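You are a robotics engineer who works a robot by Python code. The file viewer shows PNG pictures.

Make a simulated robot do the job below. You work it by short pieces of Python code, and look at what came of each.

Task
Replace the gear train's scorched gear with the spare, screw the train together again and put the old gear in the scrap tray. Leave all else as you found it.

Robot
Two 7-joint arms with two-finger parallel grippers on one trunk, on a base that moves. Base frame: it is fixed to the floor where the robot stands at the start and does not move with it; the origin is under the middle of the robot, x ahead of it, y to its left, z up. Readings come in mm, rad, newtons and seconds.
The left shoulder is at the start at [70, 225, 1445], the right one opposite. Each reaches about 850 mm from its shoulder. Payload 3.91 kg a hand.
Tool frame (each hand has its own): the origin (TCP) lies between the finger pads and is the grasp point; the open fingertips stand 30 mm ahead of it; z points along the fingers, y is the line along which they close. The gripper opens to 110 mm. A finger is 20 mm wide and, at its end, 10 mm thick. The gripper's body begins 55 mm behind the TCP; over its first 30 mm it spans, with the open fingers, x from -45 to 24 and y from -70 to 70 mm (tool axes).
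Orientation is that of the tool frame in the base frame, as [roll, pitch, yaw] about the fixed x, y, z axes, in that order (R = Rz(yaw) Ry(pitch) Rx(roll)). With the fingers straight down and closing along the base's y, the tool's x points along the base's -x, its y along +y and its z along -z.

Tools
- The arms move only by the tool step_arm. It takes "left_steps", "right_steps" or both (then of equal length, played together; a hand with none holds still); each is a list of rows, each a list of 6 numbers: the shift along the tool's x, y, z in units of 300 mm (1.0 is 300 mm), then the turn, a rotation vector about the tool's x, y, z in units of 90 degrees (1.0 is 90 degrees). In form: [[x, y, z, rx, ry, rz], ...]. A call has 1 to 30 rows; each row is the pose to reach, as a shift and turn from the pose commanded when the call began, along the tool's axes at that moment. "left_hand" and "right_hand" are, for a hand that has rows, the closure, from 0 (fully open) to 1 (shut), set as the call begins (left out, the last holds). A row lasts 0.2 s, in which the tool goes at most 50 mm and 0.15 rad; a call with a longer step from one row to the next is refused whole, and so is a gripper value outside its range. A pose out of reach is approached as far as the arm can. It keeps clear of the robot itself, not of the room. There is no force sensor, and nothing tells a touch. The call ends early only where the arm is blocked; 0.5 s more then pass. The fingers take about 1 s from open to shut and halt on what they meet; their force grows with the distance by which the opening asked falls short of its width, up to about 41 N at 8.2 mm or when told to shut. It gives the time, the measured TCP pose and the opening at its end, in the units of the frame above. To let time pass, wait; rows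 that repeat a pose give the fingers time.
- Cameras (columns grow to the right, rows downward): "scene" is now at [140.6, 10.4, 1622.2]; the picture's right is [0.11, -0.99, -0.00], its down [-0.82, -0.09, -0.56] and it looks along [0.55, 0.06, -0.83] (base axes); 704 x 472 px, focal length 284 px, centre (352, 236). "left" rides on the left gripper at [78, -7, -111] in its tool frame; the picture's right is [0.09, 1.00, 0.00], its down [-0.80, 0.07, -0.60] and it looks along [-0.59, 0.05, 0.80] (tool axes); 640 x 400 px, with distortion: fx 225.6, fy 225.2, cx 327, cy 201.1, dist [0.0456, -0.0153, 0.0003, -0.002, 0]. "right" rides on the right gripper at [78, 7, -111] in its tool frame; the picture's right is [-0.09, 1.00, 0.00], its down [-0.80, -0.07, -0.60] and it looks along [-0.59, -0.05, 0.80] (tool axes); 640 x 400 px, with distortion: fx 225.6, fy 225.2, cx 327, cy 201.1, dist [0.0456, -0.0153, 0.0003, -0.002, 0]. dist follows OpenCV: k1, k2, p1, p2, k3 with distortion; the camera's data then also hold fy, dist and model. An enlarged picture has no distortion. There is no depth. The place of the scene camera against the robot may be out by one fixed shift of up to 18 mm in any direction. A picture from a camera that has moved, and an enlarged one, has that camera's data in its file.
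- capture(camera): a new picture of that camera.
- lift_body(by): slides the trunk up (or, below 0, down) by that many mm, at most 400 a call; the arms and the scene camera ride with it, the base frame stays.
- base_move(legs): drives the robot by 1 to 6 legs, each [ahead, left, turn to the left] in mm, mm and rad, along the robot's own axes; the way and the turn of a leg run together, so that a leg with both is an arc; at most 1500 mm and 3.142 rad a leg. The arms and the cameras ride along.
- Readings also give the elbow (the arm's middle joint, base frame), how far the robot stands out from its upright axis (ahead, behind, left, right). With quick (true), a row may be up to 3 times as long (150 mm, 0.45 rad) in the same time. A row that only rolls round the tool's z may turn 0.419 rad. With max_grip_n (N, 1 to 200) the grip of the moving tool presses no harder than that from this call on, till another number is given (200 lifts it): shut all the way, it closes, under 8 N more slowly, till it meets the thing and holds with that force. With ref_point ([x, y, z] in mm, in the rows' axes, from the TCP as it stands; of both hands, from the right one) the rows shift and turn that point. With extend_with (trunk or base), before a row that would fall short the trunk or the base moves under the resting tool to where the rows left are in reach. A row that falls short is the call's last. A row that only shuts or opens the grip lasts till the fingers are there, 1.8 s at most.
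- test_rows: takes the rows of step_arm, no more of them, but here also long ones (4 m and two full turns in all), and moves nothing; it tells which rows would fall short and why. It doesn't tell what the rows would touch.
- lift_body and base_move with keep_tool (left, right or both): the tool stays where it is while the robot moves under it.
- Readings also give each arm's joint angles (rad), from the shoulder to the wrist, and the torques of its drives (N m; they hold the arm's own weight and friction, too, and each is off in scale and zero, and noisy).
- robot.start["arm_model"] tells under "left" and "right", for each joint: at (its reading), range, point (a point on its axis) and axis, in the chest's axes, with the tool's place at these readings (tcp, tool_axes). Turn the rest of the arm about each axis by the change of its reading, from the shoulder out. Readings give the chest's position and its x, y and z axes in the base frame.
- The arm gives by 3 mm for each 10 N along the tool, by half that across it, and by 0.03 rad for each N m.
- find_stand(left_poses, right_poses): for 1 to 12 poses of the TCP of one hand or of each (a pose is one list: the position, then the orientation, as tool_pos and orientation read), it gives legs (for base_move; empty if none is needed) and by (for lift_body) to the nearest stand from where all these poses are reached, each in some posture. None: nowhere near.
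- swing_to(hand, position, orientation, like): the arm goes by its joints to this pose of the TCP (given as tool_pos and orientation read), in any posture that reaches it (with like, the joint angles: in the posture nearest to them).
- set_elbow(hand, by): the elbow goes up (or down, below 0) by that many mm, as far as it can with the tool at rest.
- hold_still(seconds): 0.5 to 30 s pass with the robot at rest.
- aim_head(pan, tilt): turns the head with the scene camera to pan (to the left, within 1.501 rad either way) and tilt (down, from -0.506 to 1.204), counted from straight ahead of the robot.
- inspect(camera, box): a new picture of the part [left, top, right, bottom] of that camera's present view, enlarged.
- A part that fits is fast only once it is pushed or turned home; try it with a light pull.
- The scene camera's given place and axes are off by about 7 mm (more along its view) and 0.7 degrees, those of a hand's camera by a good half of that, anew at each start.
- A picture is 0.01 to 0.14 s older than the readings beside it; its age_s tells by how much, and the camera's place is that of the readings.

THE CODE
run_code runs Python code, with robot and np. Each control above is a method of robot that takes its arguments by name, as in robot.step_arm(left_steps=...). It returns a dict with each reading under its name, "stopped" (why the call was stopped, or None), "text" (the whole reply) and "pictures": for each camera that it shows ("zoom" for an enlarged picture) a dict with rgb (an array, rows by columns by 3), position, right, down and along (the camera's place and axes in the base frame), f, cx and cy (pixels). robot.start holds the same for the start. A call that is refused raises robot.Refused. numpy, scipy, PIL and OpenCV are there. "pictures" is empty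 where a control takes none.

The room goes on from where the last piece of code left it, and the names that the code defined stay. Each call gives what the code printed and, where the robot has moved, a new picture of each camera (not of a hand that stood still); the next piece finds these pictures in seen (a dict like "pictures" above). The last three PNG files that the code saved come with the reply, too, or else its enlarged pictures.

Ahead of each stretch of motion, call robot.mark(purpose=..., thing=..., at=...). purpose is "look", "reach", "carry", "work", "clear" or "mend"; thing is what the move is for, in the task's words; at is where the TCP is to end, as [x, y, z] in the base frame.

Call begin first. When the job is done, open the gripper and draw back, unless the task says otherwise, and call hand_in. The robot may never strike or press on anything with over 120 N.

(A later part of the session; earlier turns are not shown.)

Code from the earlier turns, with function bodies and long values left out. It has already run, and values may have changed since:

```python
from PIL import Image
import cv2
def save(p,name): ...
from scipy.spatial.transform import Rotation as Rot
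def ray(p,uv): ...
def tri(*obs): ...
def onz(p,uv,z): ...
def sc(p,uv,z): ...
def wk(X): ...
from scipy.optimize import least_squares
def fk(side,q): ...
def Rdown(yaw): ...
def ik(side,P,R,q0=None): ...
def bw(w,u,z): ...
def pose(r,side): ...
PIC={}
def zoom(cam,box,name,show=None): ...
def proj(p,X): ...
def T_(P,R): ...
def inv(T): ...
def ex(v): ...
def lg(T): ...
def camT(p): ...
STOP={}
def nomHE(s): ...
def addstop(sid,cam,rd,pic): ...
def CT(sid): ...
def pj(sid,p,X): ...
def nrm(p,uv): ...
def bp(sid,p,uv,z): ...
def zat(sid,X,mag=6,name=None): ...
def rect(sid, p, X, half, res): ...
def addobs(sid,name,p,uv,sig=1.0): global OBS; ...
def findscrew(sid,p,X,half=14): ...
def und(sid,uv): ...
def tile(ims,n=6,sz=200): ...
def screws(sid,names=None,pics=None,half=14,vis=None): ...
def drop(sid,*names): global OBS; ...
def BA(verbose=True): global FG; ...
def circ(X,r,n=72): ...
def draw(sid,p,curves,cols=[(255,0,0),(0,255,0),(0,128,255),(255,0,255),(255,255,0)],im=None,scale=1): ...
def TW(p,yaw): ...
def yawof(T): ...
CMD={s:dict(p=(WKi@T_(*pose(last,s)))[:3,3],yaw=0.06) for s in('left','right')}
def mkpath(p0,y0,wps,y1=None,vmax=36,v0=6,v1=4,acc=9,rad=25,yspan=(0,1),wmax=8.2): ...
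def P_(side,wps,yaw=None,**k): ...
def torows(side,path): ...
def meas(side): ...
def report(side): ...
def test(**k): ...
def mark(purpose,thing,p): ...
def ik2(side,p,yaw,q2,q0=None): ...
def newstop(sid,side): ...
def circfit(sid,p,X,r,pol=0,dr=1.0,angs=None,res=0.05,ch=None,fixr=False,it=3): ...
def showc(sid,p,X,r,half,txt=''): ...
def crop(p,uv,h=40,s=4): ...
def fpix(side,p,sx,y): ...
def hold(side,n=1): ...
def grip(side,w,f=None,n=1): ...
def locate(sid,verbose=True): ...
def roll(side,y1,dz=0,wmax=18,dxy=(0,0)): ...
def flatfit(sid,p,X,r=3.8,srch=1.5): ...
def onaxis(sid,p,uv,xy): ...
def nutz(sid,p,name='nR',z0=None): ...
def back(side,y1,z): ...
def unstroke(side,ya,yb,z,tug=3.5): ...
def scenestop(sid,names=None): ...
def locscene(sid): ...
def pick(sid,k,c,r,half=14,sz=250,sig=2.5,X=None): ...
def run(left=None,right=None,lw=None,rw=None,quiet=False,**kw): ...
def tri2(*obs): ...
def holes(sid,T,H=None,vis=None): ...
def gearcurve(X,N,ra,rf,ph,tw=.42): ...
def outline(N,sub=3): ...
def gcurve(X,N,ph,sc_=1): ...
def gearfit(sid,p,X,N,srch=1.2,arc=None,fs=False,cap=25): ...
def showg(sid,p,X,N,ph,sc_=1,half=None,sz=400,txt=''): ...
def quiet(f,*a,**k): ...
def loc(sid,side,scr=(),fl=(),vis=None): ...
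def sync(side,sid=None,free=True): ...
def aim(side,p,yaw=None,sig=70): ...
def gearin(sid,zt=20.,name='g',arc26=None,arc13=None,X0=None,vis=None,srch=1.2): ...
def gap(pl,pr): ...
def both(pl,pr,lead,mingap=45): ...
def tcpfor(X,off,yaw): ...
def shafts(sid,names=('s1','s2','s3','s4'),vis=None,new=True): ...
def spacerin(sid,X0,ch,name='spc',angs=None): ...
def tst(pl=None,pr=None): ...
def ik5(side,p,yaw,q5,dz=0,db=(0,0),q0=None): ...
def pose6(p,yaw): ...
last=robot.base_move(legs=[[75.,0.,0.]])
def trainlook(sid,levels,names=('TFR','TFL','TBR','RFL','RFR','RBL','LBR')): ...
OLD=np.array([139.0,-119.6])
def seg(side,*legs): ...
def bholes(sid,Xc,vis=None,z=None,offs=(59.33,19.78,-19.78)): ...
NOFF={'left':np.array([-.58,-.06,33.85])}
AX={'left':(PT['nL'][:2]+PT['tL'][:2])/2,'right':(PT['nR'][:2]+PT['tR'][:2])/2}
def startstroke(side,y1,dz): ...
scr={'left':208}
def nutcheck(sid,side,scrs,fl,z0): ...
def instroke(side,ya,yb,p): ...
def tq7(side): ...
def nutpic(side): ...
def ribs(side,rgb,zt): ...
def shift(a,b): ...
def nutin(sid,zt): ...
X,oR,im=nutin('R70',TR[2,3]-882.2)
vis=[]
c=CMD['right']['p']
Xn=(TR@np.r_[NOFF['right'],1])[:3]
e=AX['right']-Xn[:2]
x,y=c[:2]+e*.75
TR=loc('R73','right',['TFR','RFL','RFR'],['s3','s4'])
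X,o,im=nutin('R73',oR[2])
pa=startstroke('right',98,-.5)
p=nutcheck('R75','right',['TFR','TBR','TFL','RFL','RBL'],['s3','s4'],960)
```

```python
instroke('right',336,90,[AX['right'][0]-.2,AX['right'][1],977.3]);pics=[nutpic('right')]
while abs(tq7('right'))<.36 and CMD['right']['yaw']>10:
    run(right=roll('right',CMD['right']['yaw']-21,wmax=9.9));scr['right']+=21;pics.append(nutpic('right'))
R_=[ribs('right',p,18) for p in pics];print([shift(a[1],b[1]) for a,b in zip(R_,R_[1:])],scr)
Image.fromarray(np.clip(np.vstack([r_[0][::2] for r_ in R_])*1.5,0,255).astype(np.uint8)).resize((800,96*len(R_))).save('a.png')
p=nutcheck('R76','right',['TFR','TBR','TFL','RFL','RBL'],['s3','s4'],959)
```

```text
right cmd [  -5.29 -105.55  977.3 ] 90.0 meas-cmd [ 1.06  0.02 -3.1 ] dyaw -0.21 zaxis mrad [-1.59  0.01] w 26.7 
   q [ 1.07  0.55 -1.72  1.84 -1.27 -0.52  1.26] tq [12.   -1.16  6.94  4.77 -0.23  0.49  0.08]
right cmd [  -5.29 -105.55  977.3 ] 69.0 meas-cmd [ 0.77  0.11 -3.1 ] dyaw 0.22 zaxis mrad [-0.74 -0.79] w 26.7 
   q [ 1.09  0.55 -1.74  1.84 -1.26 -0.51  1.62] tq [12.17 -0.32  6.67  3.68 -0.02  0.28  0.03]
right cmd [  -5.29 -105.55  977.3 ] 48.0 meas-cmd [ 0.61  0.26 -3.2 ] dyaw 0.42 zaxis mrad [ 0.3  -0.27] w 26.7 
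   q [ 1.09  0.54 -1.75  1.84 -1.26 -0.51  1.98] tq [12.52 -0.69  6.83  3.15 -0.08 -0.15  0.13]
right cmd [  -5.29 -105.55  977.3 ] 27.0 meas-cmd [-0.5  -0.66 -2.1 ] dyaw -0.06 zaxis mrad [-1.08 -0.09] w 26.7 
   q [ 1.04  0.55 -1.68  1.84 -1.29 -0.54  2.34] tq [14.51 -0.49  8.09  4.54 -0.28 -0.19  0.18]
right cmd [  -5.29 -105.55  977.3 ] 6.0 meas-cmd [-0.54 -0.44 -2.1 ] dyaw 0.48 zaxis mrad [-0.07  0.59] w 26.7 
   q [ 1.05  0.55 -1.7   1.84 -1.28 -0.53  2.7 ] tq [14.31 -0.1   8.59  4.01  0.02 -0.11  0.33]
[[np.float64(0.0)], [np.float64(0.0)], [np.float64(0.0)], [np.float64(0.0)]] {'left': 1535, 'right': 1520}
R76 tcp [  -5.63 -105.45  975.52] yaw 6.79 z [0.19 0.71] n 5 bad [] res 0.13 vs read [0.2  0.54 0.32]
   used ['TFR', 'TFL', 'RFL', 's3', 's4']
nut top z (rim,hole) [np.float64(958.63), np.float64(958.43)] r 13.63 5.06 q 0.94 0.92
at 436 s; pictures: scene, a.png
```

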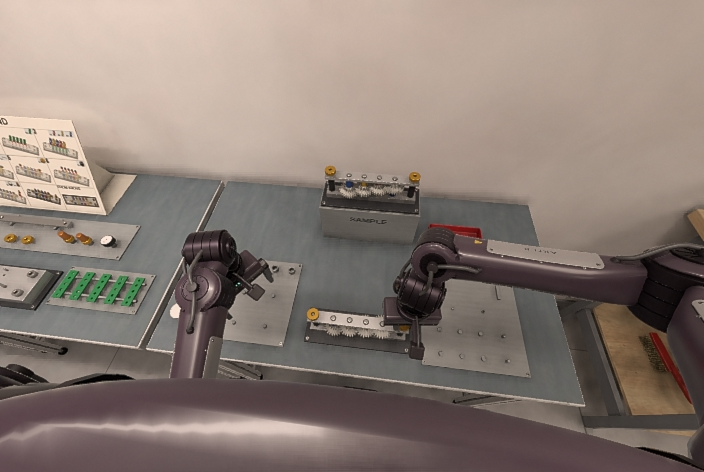

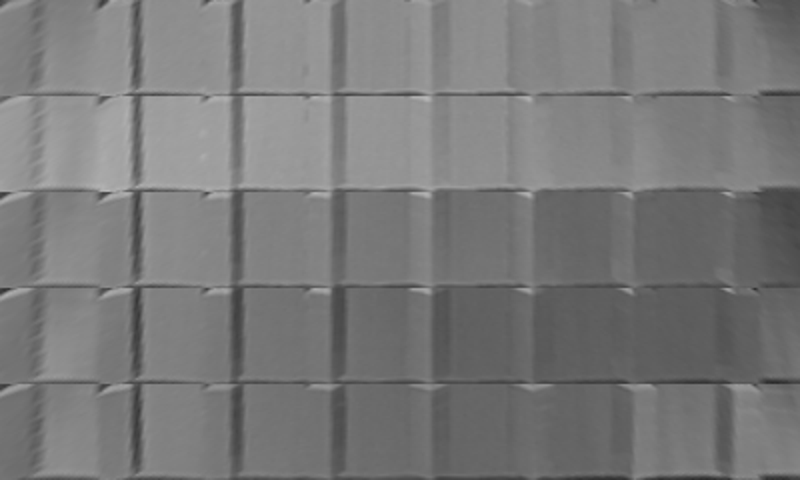

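```python
run(right=roll('right',-6,wmax=6));scr['right']+=12;pics.append(nutpic('right'));print(shift(ribs('right',pics[-2],18)[1],ribs('right',pics[-1],18)[1]))
mark("clear","right thumb nut",[AX['right'][0],AX['right'][1],1005])
run(right=hold('right'),rw=44)
TR=loc('R77','right',['TFR','TFL','RFL'],['s3','s4']);sync('right','R77',False)
c=CMD['right']['p']
# pinion teeth of the old gear: 6.2+27.7k; grip with a tooth along the tool's x
for yw in(6.2,33.9,61.6,89.3):
    pr=P_('right',[[c[0],c[1],1002],[OLD[0],OLD[1],990],[OLD[0],OLD[1],905]],yw,rad=[14,40],v1=3,yspan=(0,-30))
    p2=[(np.array([OLD[0],OLD[1],960.]),yw),(np.array([190,-250,960.]),yw),(np.array([278,-275,955.]),yw),(np.array([278,-275,904.]),yw)]
    print(yw,len(pr),tst(None,pr)[:150],'|',tst(None,pr[::2]+pr[-1:]+p2)[:200])
```

```text
right cmd [  -5.29 -105.55  977.3 ] -6.0 meas-cmd [-0.58 -0.22 -2.2 ] dyaw 0.62 zaxis mrad [0.06 0.59] w 26.7 
   q [ 1.04  0.55 -1.69  1.84 -1.29 -0.54  2.91] tq [13.98 -0.74  7.79  4.61 -0.34 -0.07  0.38]
[np.float64(0.0)]
right cmd [  -5.29 -105.55  977.3 ] -6.0 meas-cmd [-0.78 -0.89 -1.1 ] dyaw 0.16 zaxis mrad [-0.93  0.69] w 43.7 
   q [ 1.04  0.55 -1.69  1.84 -1.29 -0.54  2.92] tq [12.06 -1.06  6.13  3.54 -0.01 -0.14  0.01]
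R77 tcp [  -6.01 -106.04  976.84] yaw -5.89 z [-1.06  0.77] n 5 bad [] res 0.14 vs read [0.06 0.4  0.64]
   used ['TFR', 'TFL', 'RFL', 's3', 's4']
6.2 12 every row is in reach | right hand would fall short: row 11 (row 11: joint 3 at its end (1 is at the shoulder); short by 9.0 mm and 0.0 rad; another posture of the arm reaches the last pose; with extend_with the robot looks 
33.9 12 every row is in reach | right hand would fall short: row 11 (row 11: joint 3 at its end (1 is at the shoulder); short by 7.0 mm and 0.0 rad; another posture of the arm reaches the last pose; with extend_with the robot looks 
61.6 13 every row is in reach | right hand would fall short: row 12 (row 12: joint 3 at its end (1 is at the shoulder); short by 6.0 mm and 0.0 rad; another posture of the arm reaches the last pose; with extend_with the robot looks 
89.3 16 every row is in reach | right hand would fall short: row 13 (row 13: joint 3 at its end (1 is at the shoulder); short by 6.0 mm and 0.0 rad; another posture of the arm reaches the last pose; with extend_with the robot looks
at 439 s; pictures: scene, right, 1400_zoom.png, 1401_zoom.png, 1402_zoom.png
```

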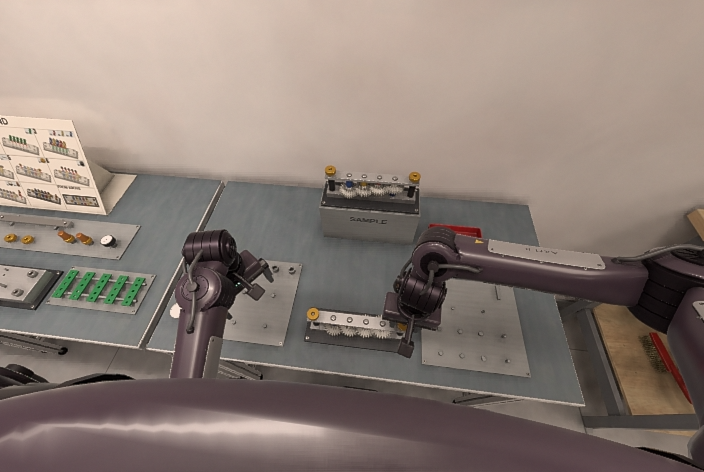

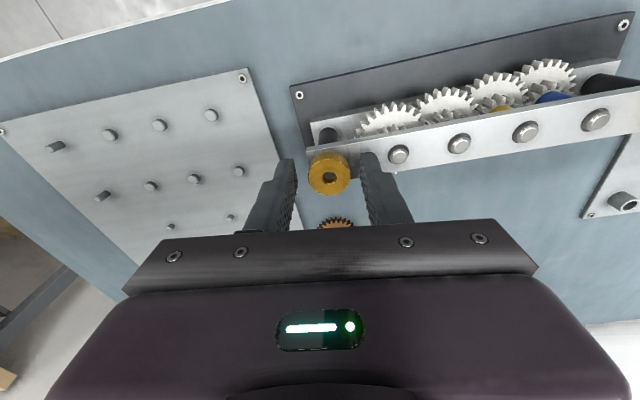

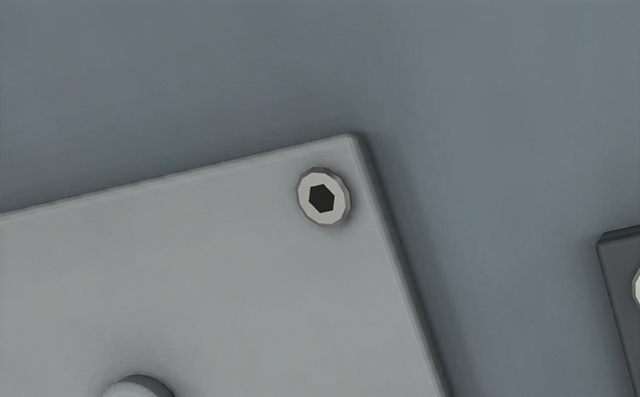

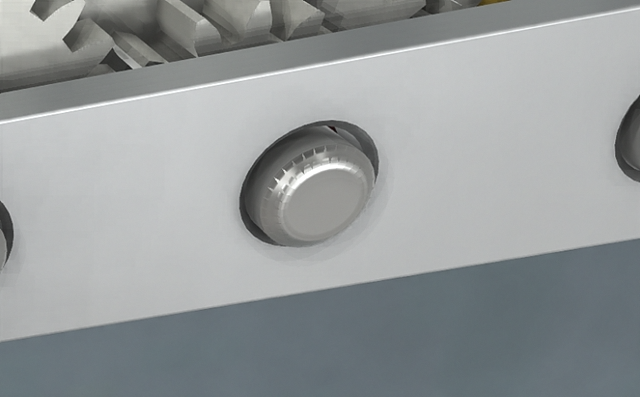

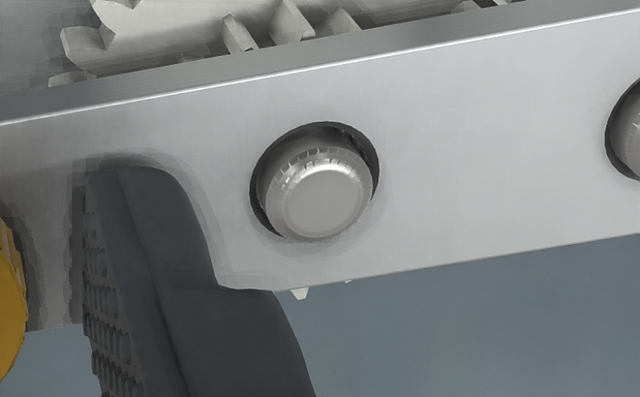

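```python
for yw in(-21.5,-49.2,-76.9):
  for ys in((20,-30),(100,-30)):
    pr=P_('right',[[c[0],c[1],1004],[OLD[0],OLD[1],1000],[OLD[0],OLD[1],905]],yw,rad=[14,30],v1=3,yspan=ys)
    p2=[(np.array([OLD[0],OLD[1],960.]),yw),(np.array([190,-250,960.]),yw),(np.array([278,-275,955.]),yw),(np.array([278,-275,904.]),yw)]
    print(yw,ys,len(pr),tst(None,pr)[:130],'|',tst(None,pr[::2]+pr[-1:]+p2)[:130])
yw=6.2;pr=P_('right',[[c[0],c[1],1002],[OLD[0],OLD[1],990],[OLD[0],OLD[1],905]],yw,rad=[14,40],v1=3,yspan=(0,-30))
for tp in((270,-275),(266,-250),(266,-235),(266,-300)):
    p2=[(np.array([OLD[0],OLD[1],960.]),yw),(np.array([190,-250,960.]),yw),(np.array([*tp,955.]),yw),(np.array([*tp,904.]),yw)]
    print(tp,tst(None,pr[::2]+pr[-1:]+p2)[:130])
# joint-space swing from here to the usual posture over the old gear
CH=np.array([-334.,-20,1445.5])
q0=np.array(last['right_joint angles'])
def ikw(p,yaw,qg):
    f=lambda q:np.r_[fk('right',q)[0]+CH-p,200*Rot.from_matrix(fk('right',q)[1].T@Rdown(np.radians(yaw))).as_rotvec(),.3*(q-qg)]
    return least_squares(f,qg).x
qa=ikw(np.array([c[0],c[1],1010]),-6,q0);qb=ikw(np.array([OLD[0],OLD[1],1000]),-77,np.array([.16,-.06,-.3,1.5,.08,-1.7,1.6]));print(qa,qb)
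for t in np.linspace(0,1,7): a_,r_,pts=fk('right',qa+(qb-qa)*t);print(round(t,2),a_+CH,r_[:,2])
for p_ in((OLD[0],OLD[1],903),(OLD[0],OLD[1],990)):
    q=ikw(np.array(p_),6,q0);print(q,[(x+CH).round() for x in fk('right',q)[2][3:6]])
```

```text
-21.5 (20, -30) 13 every row is in reach | right hand would fall short: row 12 (row 12: joint 3 at its end (1 is at the shoulder); short by 8.0 mm and 0.0 rad; another postu
-21.5 (100, -30) 13 every row is in reach | right hand would fall short: row 12 (row 12: joint 3 at its end (1 is at the shoulder); short by 8.0 mm and 0.0 rad; another postu
-49.2 (20, -30) 13 every row is in reach | every row is in reach
-49.2 (100, -30) 14 every row is in reach | every row is in reach
-76.9 (20, -30) 14 right hand would fall short: row 4, 5, 6, 7, 8, 9, 10, 11, 12, 13, 14 (row 4: joint 5, 7 at its end (1 is at the shoulder); short  | right hand would fall short: row 3, 4, 5, 6, 7, 8, 9, 10 (row 3: joint 5, 7 at its end (1 is at the shoulder); short by 31.0 mm an
-76.9 (100, -30) 18 right hand would fall short: row 10, 11, 12, 13, 14, 15, 16, 17 (row 10: joint 5, 7 at its end (1 is at the shoulder); short by 4. | right hand would fall short: row 6, 7, 8, 9, 11 (row 6: joint 5, 7 at its end (1 is at the shoulder); short by 16.0 mm and 0.192 r
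(270, -275) every row is in reach
(266, -250) every row is in reach
(266, -235) every row is in reach
(266, -300) every row is in reach
[ 1.09  0.56 -1.65  1.91 -1.38 -0.49  2.99] [ 0.15 -0.04 -0.32  1.57  0.07 -1.73  1.59]
0.0 [  -6.01 -106.04 1010.  ] [ 0.  0. -1.]
0.17 [  48.56    7.43 1041.67] [ 0.22  0.29 -0.93]
0.33 [ 111.5    68.87 1092.95] [ 0.44  0.4  -0.8 ]
0.5 [ 173.69   67.16 1128.63] [ 0.59  0.33 -0.73]
0.67 [ 212.84   14.84 1122.28] [ 0.6   0.15 -0.79]
0.83 [ 204.61  -58.33 1071.74] [ 0.39 -0.   -0.92]
1.0 [ 139.  -119.6 1000. ] [-0.  0. -1.]
[ 1.1   0.31 -1.8   1.12 -1.04 -0.24  2.26] [array([ -10., -318., 1311.]), array([ 151., -132., 1166.]), array([ 139., -120., 1093.])]
[ 1.2   0.42 -1.67  1.36 -1.25 -0.27  2.38] [array([  -6., -350., 1343.]), array([ 155., -132., 1252.]), array([ 139., -120., 1180.])]
at 439 s; pictures: scene
```

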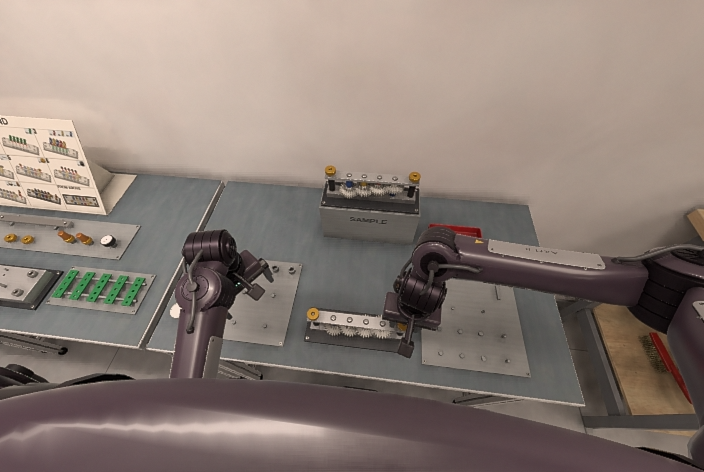

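```python
mark("reach","old gear",[OLD[0],OLD[1],903])
pr=P_('right',[[c[0],c[1],1004],[OLD[0],OLD[1],995],[OLD[0],OLD[1],904.5]],6.2,rad=[14,40],v1=3,yspan=(10,-30))
run(right=pr)
vis=[];TR=loc('R78','right',['TBR','RBL','RFL'],[],vis);v2=[];Xo,pho,X1,_=gearin('R78',X0=[OLD[0],OLD[1],882.2],vis=v2,srch=2.0)
Image.fromarray(tile(vis+v2,5,200)).save('a.png')
```

```text
right cmd [ 139.  -119.6  904.5] 6.2 meas-cmd [-0.26  0.3   0.6 ] dyaw -0.18 zaxis mrad [-1.61 -3.78] w 43.7 
   q [ 1.1   0.32 -1.77  1.14 -1.06 -0.27  2.26] tq [16.47 -1.3   6.12  1.21  0.01 -0.1  -0.01]
R78 tcp [ 138.74 -119.3   905.1 ] yaw 6.02 z [-1.61 -3.78] n 0 bad [] res None vs read [0. 0. 0.]
   used []
wheel [ 136.87 -121.56  870.1 ] 8.7 0.03 in tool [ 2.03 -1.93 35.01] | pinion [ 138.75 -119.71  882.2 ] 8.68 0.01 [-0.01 -0.33 22.9 ]
at 442 s; pictures: scene, right, a.png
```

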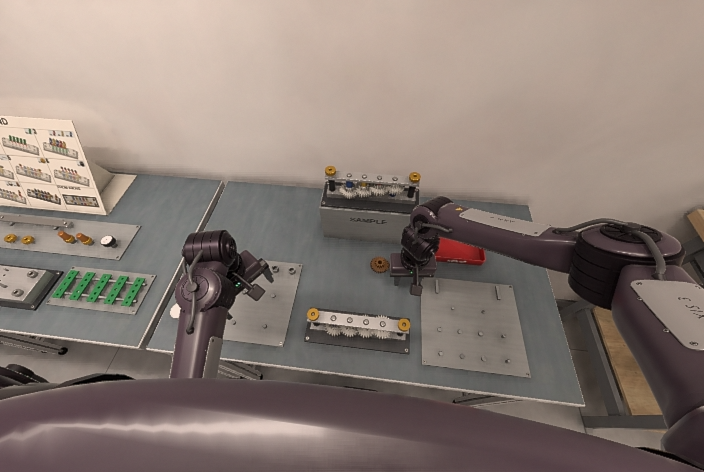

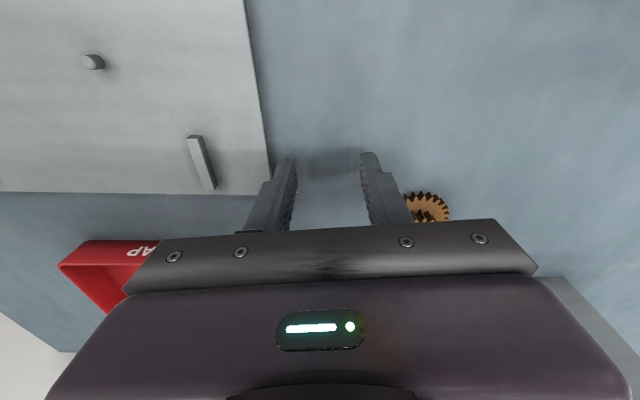

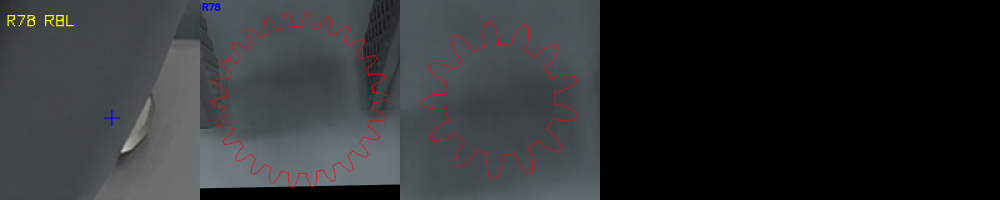

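```python
def orange(sid):
    f=STOP[sid]['full'];X=np.array([160.,-90,875]);n=260;g=(np.arange(n)-(n-1)/2)*1.;uu,ww=np.meshgrid(X[1]-g,X[0]-g)
    Q=np.c_[ww.ravel(),uu.ravel(),np.full(n*n,X[2])];uv=pj(sid,f,Q).astype(np.float32);C=CT(sid);Y=(Q-C[:3,3])@C[:3,:3]
    uv[(Y[:,2]<20)|(np.hypot(Y[:,0],Y[:,1])/np.maximum(Y[:,2],1)>1.7)]=-10
    im=cv2.remap(f['rgb'],uv[:,0].reshape(n,n),uv[:,1].reshape(n,n),cv2.INTER_LINEAR)
    cv2.circle(im,(int((n-1)/2+X[1]-OLD[1]),int((n-1)/2+X[0]-OLD[0])),28,(0,255,0),1);cv2.putText(im,sid,(4,20),0,.7,(255,255,0),2);return im
Image.fromarray(tile([orange(s_) for s_ in('R69','R70','R71','R72','R74','R75','R77','R78')],4,260)).save('a.png')
scenestop('S8');screws('S8',('TFR','TFL','RFL','RFR','RBL','LFR','LBR'),half=8);locscene('S8');p=zat('S8',[170,-70,875],name='S8old');save(p,'b.png')
print(last['text'][:900])
```

```text
S8 [('TFR', [-0.6, 0.1]), ('TFL', [-0.6, 0.3]), ('RFL', [-0.6, 0.1]), ('RFR', [-0.6, -0.3]), ('LFR', [-0.4, 0.4]), ('LBR', [-0.7, 0.4])]
S8 res [0.  0.  0.  0.  0.1 0.  0.2 0.1 0.  0.8 0.5 0.8]
t: 441.6
left_tool_pos: [607.7, 223.5, 1014.8]
left_orientation: [3.138, -0.005, -1.888]
left_grip_width: 110.0
left_joint angles: [-0.318, -0.049, 0.176, 2.089, 0.051, -1.768, 0.73]
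left_joint torques: [3.48, 1.56, 0.2, 8.57, -0.02, 0.05, -0.02]
left_elbow: [288.2, 56.0, 1151.3]
right_tool_pos: [842.0, -103.9, 905.1]
right_orientation: [-3.138, -0.002, -2.745]
right_grip_width: 43.7
right_joint angles: [1.096, 0.321, -1.773, 1.138, -1.059, -0.265, 2.262]
right_joint torques: [16.47, -1.3, 6.12, 1.21, 0.01, -0.1, -0.01]
right_elbow: [755.8, -342.7, 1310.8]
right joints allow a turn about the tool's z of: [3.316, -5.76]
trunk travel left (down, up): [-940.0, 0.0]
robot x, y, heading: [354.1, -145.1, 0.288]
stands out: [552.0, 265.0, 334.0, 376.0]
chest position: [361.0, -145.1, 1445.5]
chest axes: [[0.9575, 0.2884, -0.0032], [-0.2884, 0.9575, -0.0003], [0.003, 0.0012, 1.0]]
head pan, tilt
at 442 s; pictures: a.png, b.png
```

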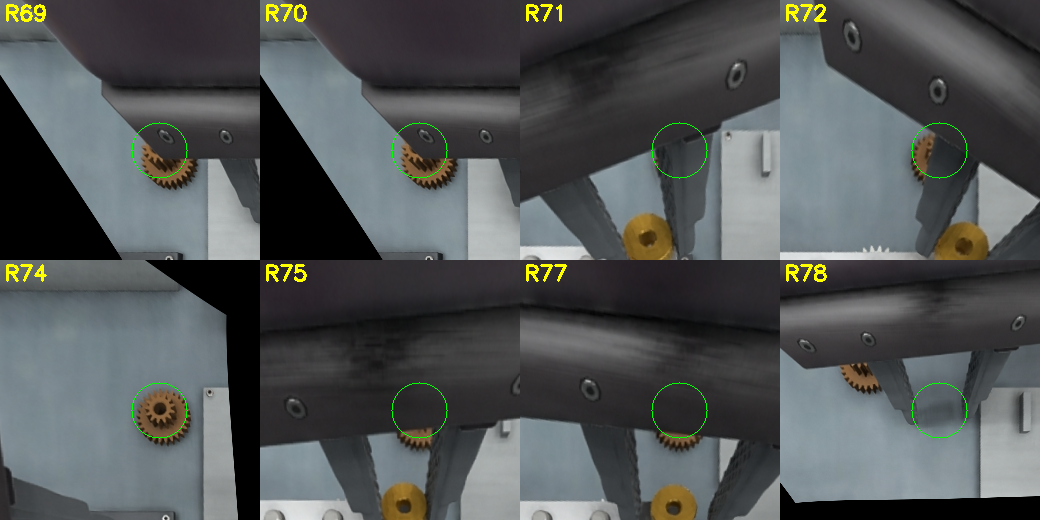

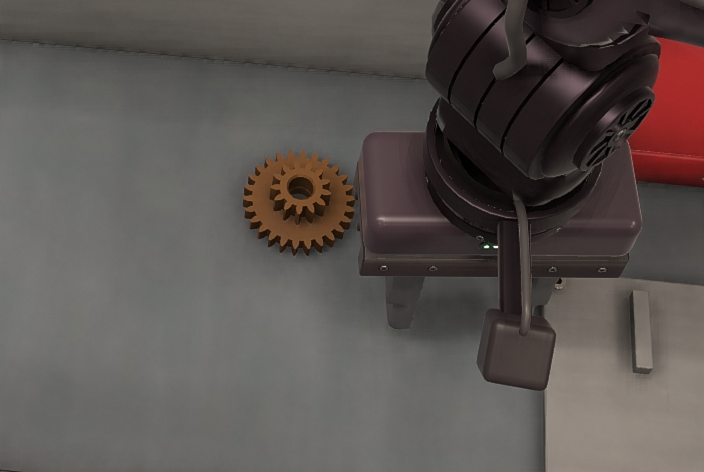

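```python
p=PIC['S8old'];X0=bp('S8',p,(301,187),881.8);print(X0)
X1,ph1,_,q1=gearfit('S8',p,X0,13,1.6);X2,ph2,_,q2=gearfit('S8',p,X0-[0,0,12.1],26,1.6);print(X1,ph1,q1,X2,ph2,q2)
print('sample foot',bp('S8',p,(50,42),861.5),bp('S8',p,(420,78),861.5))
Image.fromarray(tile([showg('S8',p,X1,13,ph1),showg('S8',p,X2,26,ph2)],2,320)).save('a.png')
q0=np.array(last['right_joint angles'])
for z in(902,945):
    q=ikw(np.r_[X1[:2],z],ph1,q0);print(q,[(x+CH).round() for x in fk('right',q)[2][3:6]])
```

```text
[192.26 -41.42 881.8 ]
[192.47 -41.22 881.8 ] 13.406389785925583 0.5834373831748962 [192.61 -41.23 869.7 ] 13.419620182400058 0.49884581565856934
sample foot [275.26  97.1  861.5 ] [ 275.02 -100.05  861.5 ]
[ 1.1  -0.13 -1.88  0.5  -1.05 -0.02  2.04] [array([  -7., -188., 1308.]), array([ 193.,  -42., 1167.]), array([ 192.,  -41., 1092.])]
[ 1.18 -0.01 -1.79  0.74 -1.14 -0.11  2.11] [array([   7., -223., 1329.]), array([ 198.,  -47., 1209.]), array([ 192.,  -41., 1135.])]
at 442 s; pictures: a.png
```

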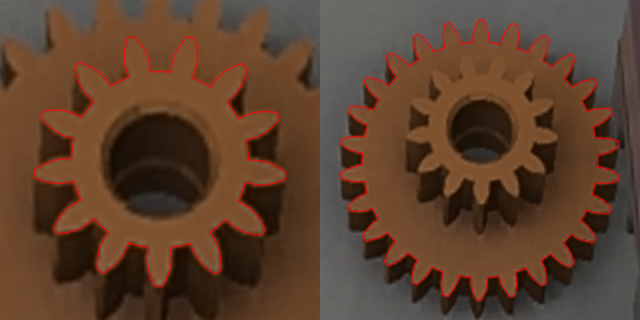

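```python
OLD=np.array([192.5,-41.2]);sync('right',None,False);c=CMD['right']['p']
pr=P_('right',[[c[0],c[1],940],[OLD[0],OLD[1],940],[OLD[0],OLD[1],928]],13.4,rad=[14,10],vmax=14,acc=4,v0=4,v1=2.5,yspan=(20,-12))
p2=[(np.array([*OLD,902.]),13.4),(np.array([*OLD,955.]),13.4),(np.array([185,-230,955.]),13.4),(np.array([268,-275,950.]),13.4),(np.array([268,-275,903.]),13.4)]
t=tst(None,pr+p2);print(len(pr),t)
if t.startswith('every'):
    mark("mend","old gear",[OLD[0],OLD[1],902])
    run(right=pr,rw=48);print('elbow',wk(np.array(last['right_elbow'])))
    newstop('R79','right');v2=[];Xo,pho,X1,_=gearin('R79',X0=[OLD[0],OLD[1],881.8],vis=v2,srch=2.4);Image.fromarray(tile(v2,2,300)).save('a.png')
```

```text
14 every row is in reach
right cmd [192.5 -41.2 928. ] 13.4 meas-cmd [-0.02 -0.25 -0.7 ] dyaw -0.21 zaxis mrad [ 1.05 -4.47] w 47.7 
   q [ 1.14 -0.02 -1.76  0.69 -1.13 -0.14  2.07] tq [18.06 -2.66  4.57  1.01 -0.04 -0.07  0.04]
elbow [   2.23 -218.66 1315.6 ]
wheel [192.67 -41.9  869.7 ] 13.44 0.84 in tool [-0.08 -0.21 57.6 ] | pinion [192.41 -41.98 881.8 ] 13.5 0.17 [ 0.19 -0.29 45.5 ]
at 445 s; pictures: scene, right, a.png
```

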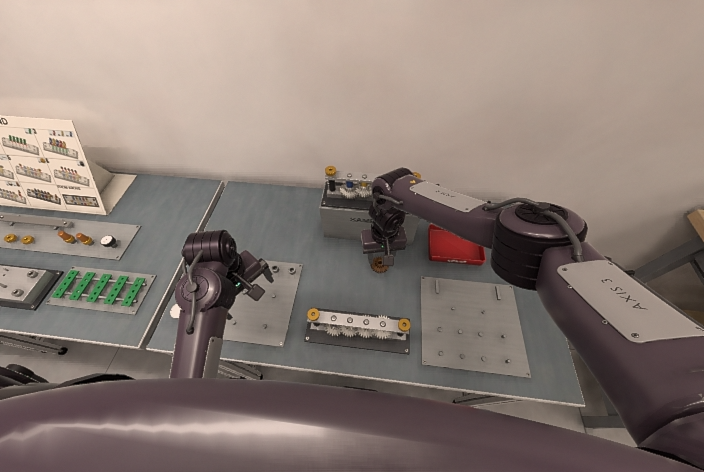

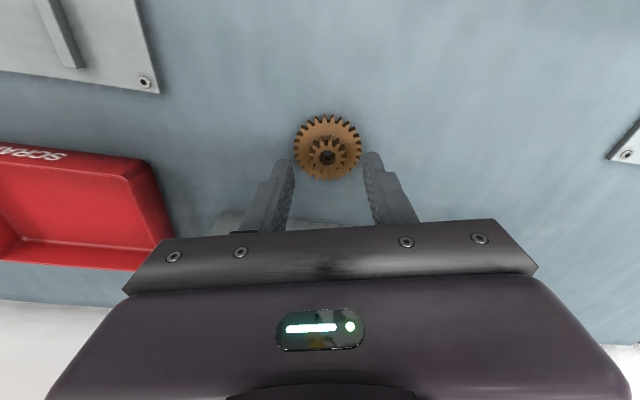

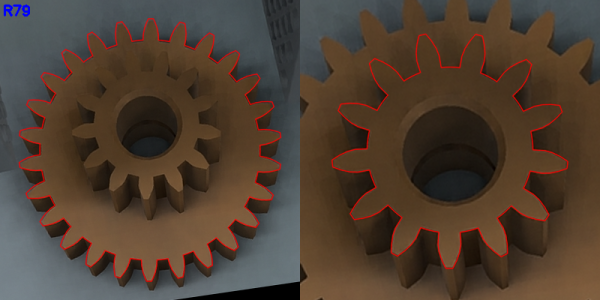

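```python
screws('R79',['RBL','LBR'],half=8);TR=locate('R79');Xo,pho,X1,_=gearin('R79',X0=[OLD[0],OLD[1],881.8],srch=1.6)
sync('right','R79',False);c=CMD['right']['p']
run(right=P_('right',[[c[0],c[1],903.2]],vmax=4,v0=3,v1=1.5,acc=2))
TR=loc('R80','right',['RBL'],[]);v2=[];Xo,pho,X1,_=gearin('R80',X0=[OLD[0],OLD[1],881.8],vis=v2,srch=2.0);Image.fromarray(tile(v2,2,300)).save('a.png')
```

```text
R79 [('RBL', [-0.2, -0.4]), ('LBR', [-0.2, -0.3])]
R79 tcp [192.7  -41.19 927.21] yaw 13.2 z [ 1.28 -3.94] n 2 bad [] res 0.03 vs read [ 0.22  0.26 -0.09]
wheel [192.88 -41.61 869.7 ] 13.45 0.82 in tool [-0.06 -0.21 57.52] | pinion [192.6  -41.72 881.8 ] 13.63 0.2 [ 0.24 -0.3  45.42]
right cmd [192.7  -41.19 903.2 ] 13.4 meas-cmd [ 1.12 -0.66  0.  ] dyaw -0.21 zaxis mrad [-1.13 -3.95] w 47.7 
   q [ 1.09 -0.1  -1.79  0.53 -1.08 -0.1   2.  ] tq [17.64 -3.38  3.4   0.68 -0.04 -0.12  0.04]
R80 tcp [194.43 -41.66 903.2 ] yaw 13.23 z [-0.88 -3.88] n 1 bad [] res 0.09 vs read [0.61 0.2  0.  ]
   used ['RBL']
wheel [192.77 -41.36 869.7 ] 13.46 0.81 in tool [ 1.48  0.79 33.5 ] | pinion [192.43 -41.45 881.8 ] 13.44 0.28 [ 1.86  0.73 21.4 ]
at 447 s; pictures: scene, right, a.png
```

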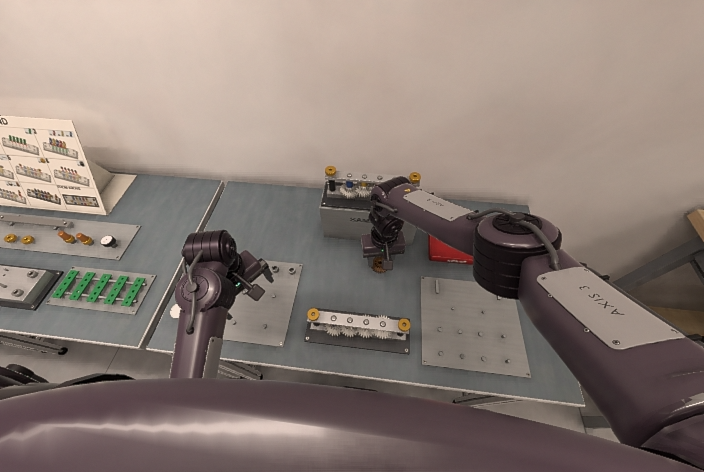

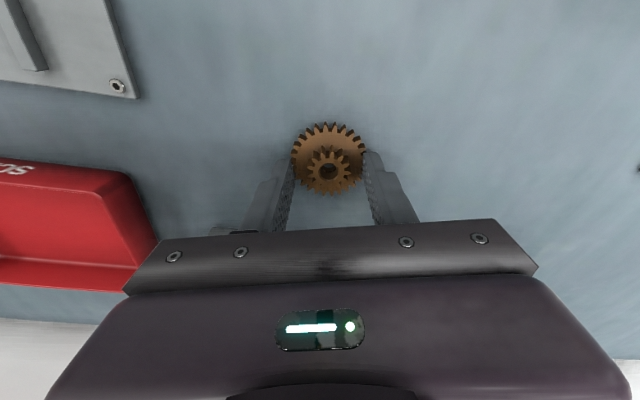

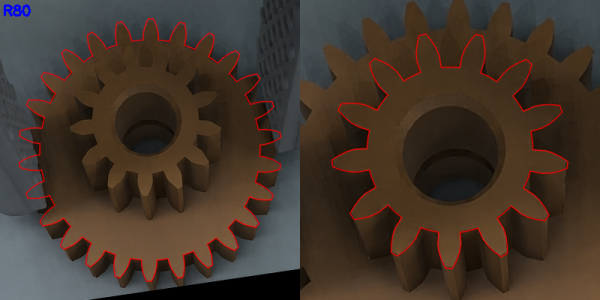

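```python
run(right=hold('right'),rw=0,max_grip_n=28)
assert 27<last['right_grip_width']<30
sync('right','R80',False);c=CMD['right']['p'];TP=np.array([271.,-272.])
pr=P_('right',[[c[0]-2,c[1],965],[192,-235,965],[TP[0],TP[1],962],[TP[0],TP[1],922]],rad=[25,45,18],vmax=20,acc=4,v0=4,v1=3)
t=tst(None,pr+[(np.array([*TP,904.]),13.4)] if len(pr)<30 else pr);print(len(pr),t)
if t.startswith('every'):
    mark("carry","old gear, to the scrap tray",[TP[0],TP[1],905])
    run(right=pr);print('elbow',wk(np.array(last['right_elbow'])))
    newstop('R81','right');T=STOP['R81']['tool'];v2=[];gearin('R81',X0=(T@[1.6,0,21.4,1])[:3],vis=v2,srch=1.6)
    save(zoom('right',[170,0,490,200],'R81tray'),'a.png')
```

```text
right cmd [192.7  -41.19 903.2 ] 13.4 meas-cmd [ 1.2  -0.38 -0.2 ] dyaw -0.16 zaxis mrad [-5.07 -8.99] w 28.4 
   q [ 1.09 -0.11 -1.8   0.5  -1.08 -0.1   1.99] tq [17.47 -3.62  3.23  0.34  0.   -0.09  0.  ]
26 every row is in reach
right cmd [ 271. -272.  922.] 13.4 meas-cmd [ 0.26  0.72 -1.4 ] dyaw -0.04 zaxis mrad [-0.61 -1.78] w 28.4 
   q [ 1.15  0.07 -2.16  0.19 -0.98  0.46  1.74] tq [19.83  0.03  0.61 -3.51 -0.18 -0.05 -0.03]
elbow [   1.53 -250.92 1316.4 ]
wheel [ 270.07 -271.67  887.1 ] 13.56 0.89 in tool [ 1.21 -0.04 33.5 ] | pinion [ 269.92 -271.71  899.2 ] 13.71 0.26 [ 1.38 -0.07 21.4 ]
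at 455 s; pictures: scene, right, a.png
```

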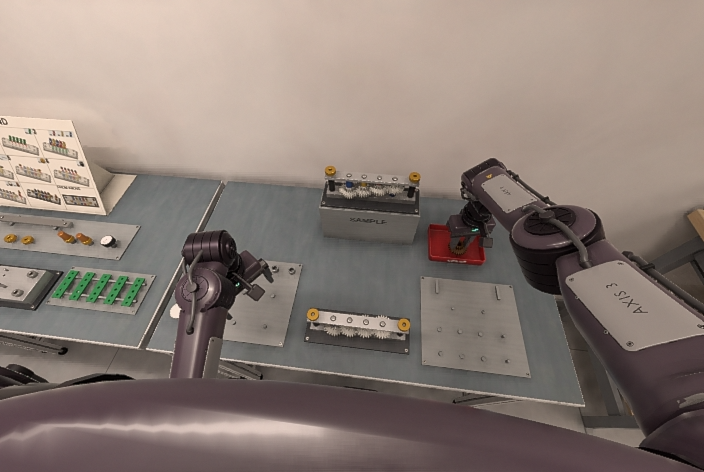

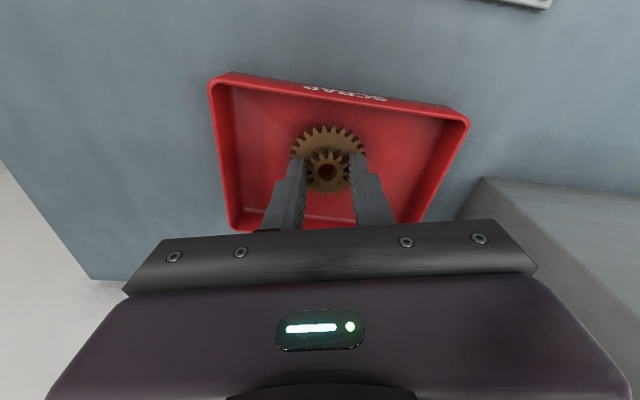

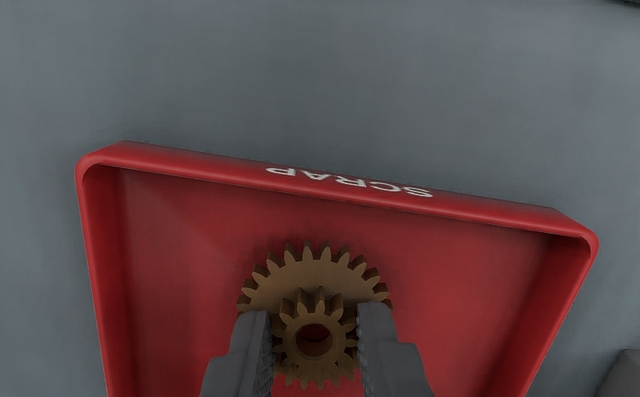

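```python
z0=last['right_tool_pos'][2]
last=robot.lift_body(by=-15.);print(last['stopped'],z0,last['right_tool_pos'],last['right_joint torques'],last['chest position'])
for s_ in CMD: CMD[s_]['p']=CMD[s_]['p']+[0,0,-15];report(s_)
newstop('R82','right');T=STOP['R82']['tool'];gearin('R82',X0=(T@[1.2,0,21.4,1])[:3],srch=1.6)
save(zoom('right',[170,0,490,200],'R82tray'),'a.png')
```

```text
None 920.6 [1013.7, -212.8, 906.2] [19.33, -0.42, 0.9, -4.04, -0.05, -0.17, 0.03] [360.3, -145.4, 1430.2]
left cmd [  10.  260. 1000.] 55.0 meas-cmd [-1.55  1.09 -0.2 ] dyaw 0.13 zaxis mrad [-2.95  2.05] w 110.0 
   q [-0.32 -0.05  0.18  2.09  0.05 -1.77  0.73] tq [ 3.39  1.51  0.07  7.96  0.    0.14 -0.06]
right cmd [ 271. -272.  907.] 13.4 meas-cmd [ 0.91 -0.94 -0.8 ] dyaw -0.04 zaxis mrad [-0.61 -1.78] w 28.4 
   q [ 1.15  0.07 -2.19  0.19 -0.97  0.48  1.75] tq [19.33 -0.42  0.9  -4.04 -0.05 -0.17  0.03]
wheel [ 270.73 -273.31  872.7 ] 13.55 0.89 in tool [ 1.2  -0.04 33.5 ] | pinion [ 270.56 -273.37  884.8 ] 13.65 0.28 [ 1.38 -0.07 21.4 ]
at 456 s; pictures: scene, right, left, a.png
```

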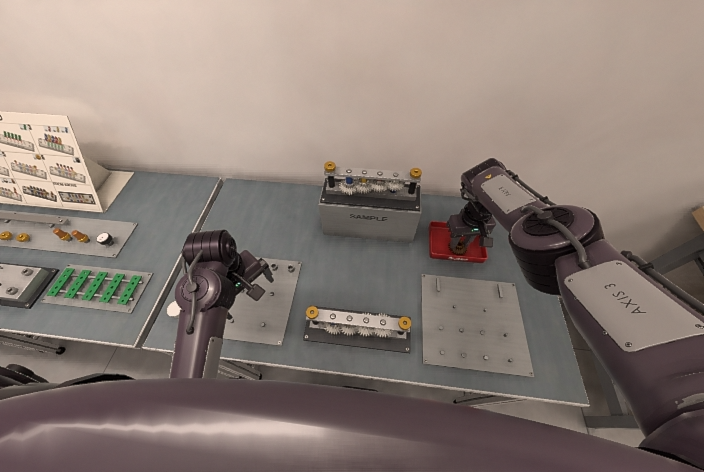

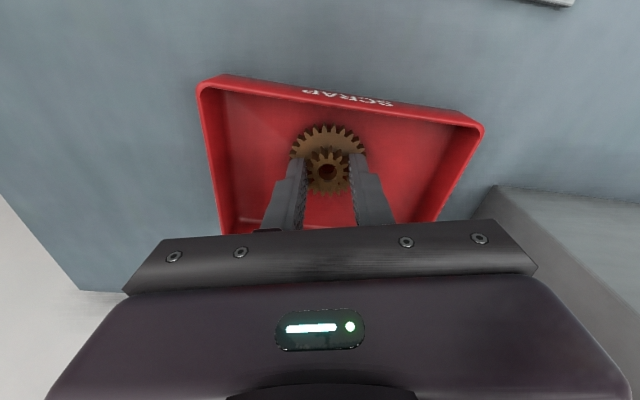

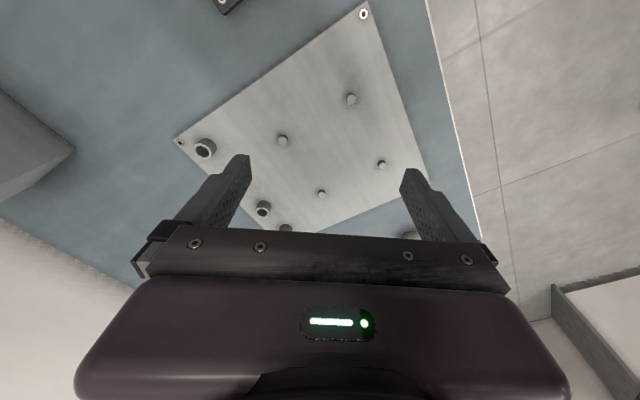

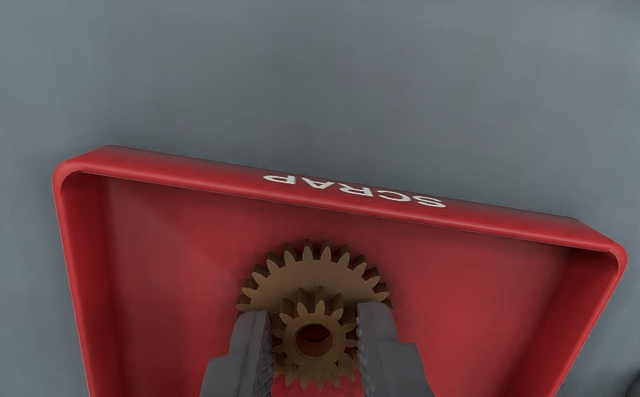

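```python
mark("clear","old gear",[110,-290,1020])
run(right=hold('right'),rw=56)
last=robot.lift_body(by=15.);print(last['stopped'],last['right_tool_pos'])
for s_ in CMD: CMD[s_]['p']=CMD[s_]['p']+[0,0,15]
c=CMD['right']['p']
pr=P_('right',[[c[0]-3,c[1],975],[110,-290,1020]],rad=25,vmax=22,acc=3,v0=3,v1=3)
run(right=pr,rw=110)
```

```text
right cmd [ 271. -272.  907.] 13.4 meas-cmd [ 0.62 -0.86 -0.9 ] dyaw -0.04 zaxis mrad [-1.58 -2.01] w 55.7 
   q [ 1.15  0.07 -2.2   0.19 -0.96  0.48  1.76] tq [19.93 -0.81  0.69 -3.89 -0.12 -0.12 -0.01]
None [1014.7, -211.3, 920.4]
right cmd [ 110. -290. 1020.] 13.4 meas-cmd [-2.96  1.69  0.9 ] dyaw -0.1 zaxis mrad [-5.47 -2.93] w 109.3 
   q [ 1.33  0.93 -1.79  1.68 -1.18 -0.19  2.07] tq [13.9   0.26  6.96  1.25 -0.19 -0.17  0.04]
at 462 s; pictures: scene, right, left
```

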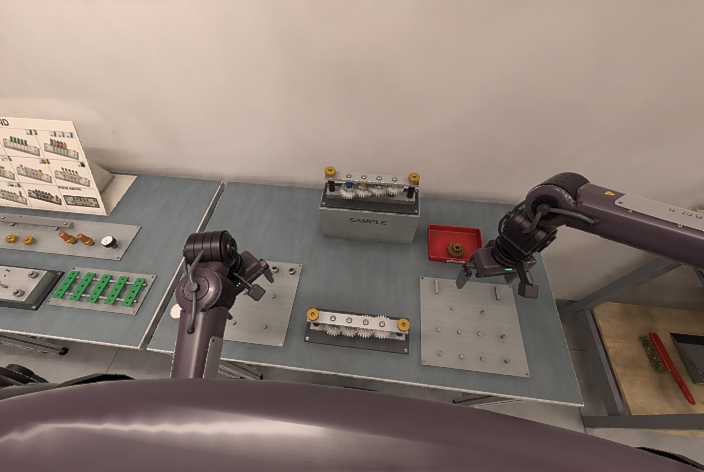

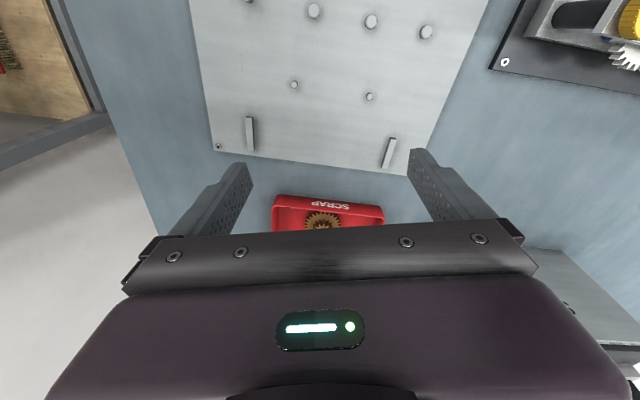

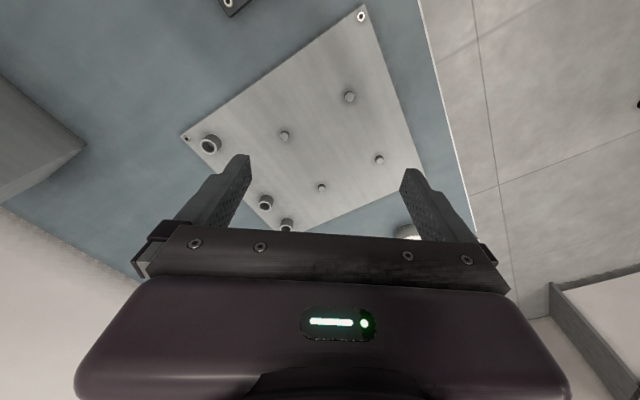

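```python
p,o_=trainlook('S9',[1,2,3,4]);save(p,'a.png')
for nm,side in(('nL','left'),('nR','right')):
    X,r,q=circfit('S9',p,np.r_[AX[side],959],13.6,0,.8,angs=list(range(-80,80,3)),ch=(.5,.5,-1));X2,r2,q2=circfit('S9',p,np.r_[AX[side],959],5.05,0,.5);print(nm,X,round(r,2),X2,round(r2,2),round(q2,2))
p2=zoom('scene',[310,150,500,277],'chk2','b.png')
print('sample screw, tray corner now',bp('S9',p2,(394,224),1019.7),'before',bp('S4',PIC['S4tray'],(173,188),1019.7))
p3=zoom('scene',[380,170,530,271],'S9tray');Image.fromarray(np.hstack([PIC['S4tray']['rgb'],p3['rgb']])).save('c.png')
```

```text
gear 1 [ -5.48  61.75 891.8 ] phase 7.04 q 0.79 z 891.73
gear 2 [ -5.58  22.28 901.8 ] phase 7.15 q 0.77 z 901.28
gear 3 [ -5.42 -17.17 911.8 ] phase 6.88 q 0.75 z 911.66
gear 4 [ -5.26 -56.52 921.8 ] phase 6.84 q 0.8 z 921.67
nL [ -5.97 110.29 959.  ] 13.95 [ -5.69 110.41 959.  ] 4.98 0.84
nR [  -5.41 -105.25  959.  ] 13.9 [  -5.25 -105.28  959.  ] 4.97 0.96
sample screw, tray corner now [ 289.08 -124.9  1019.7 ] before [ 287.4  -123.65 1019.7 ]
at 462 s; pictures: a.png, b.png, c.png
```

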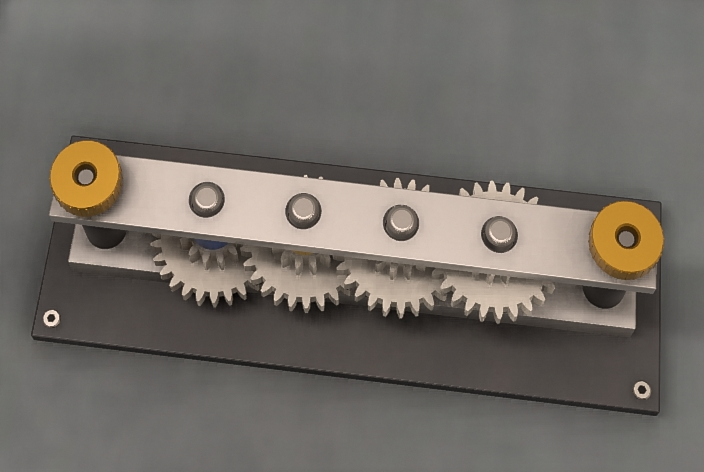

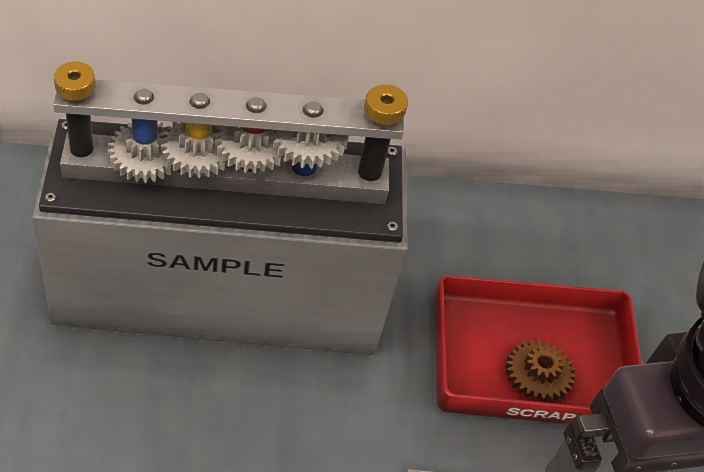

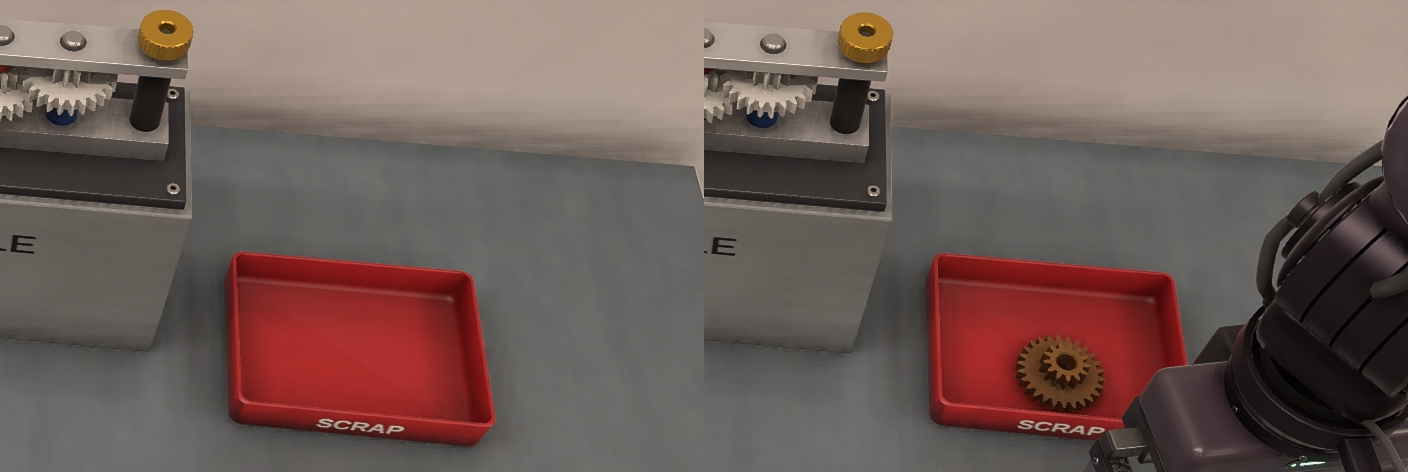

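Request:
hand_in()

```text
Handed in.
```

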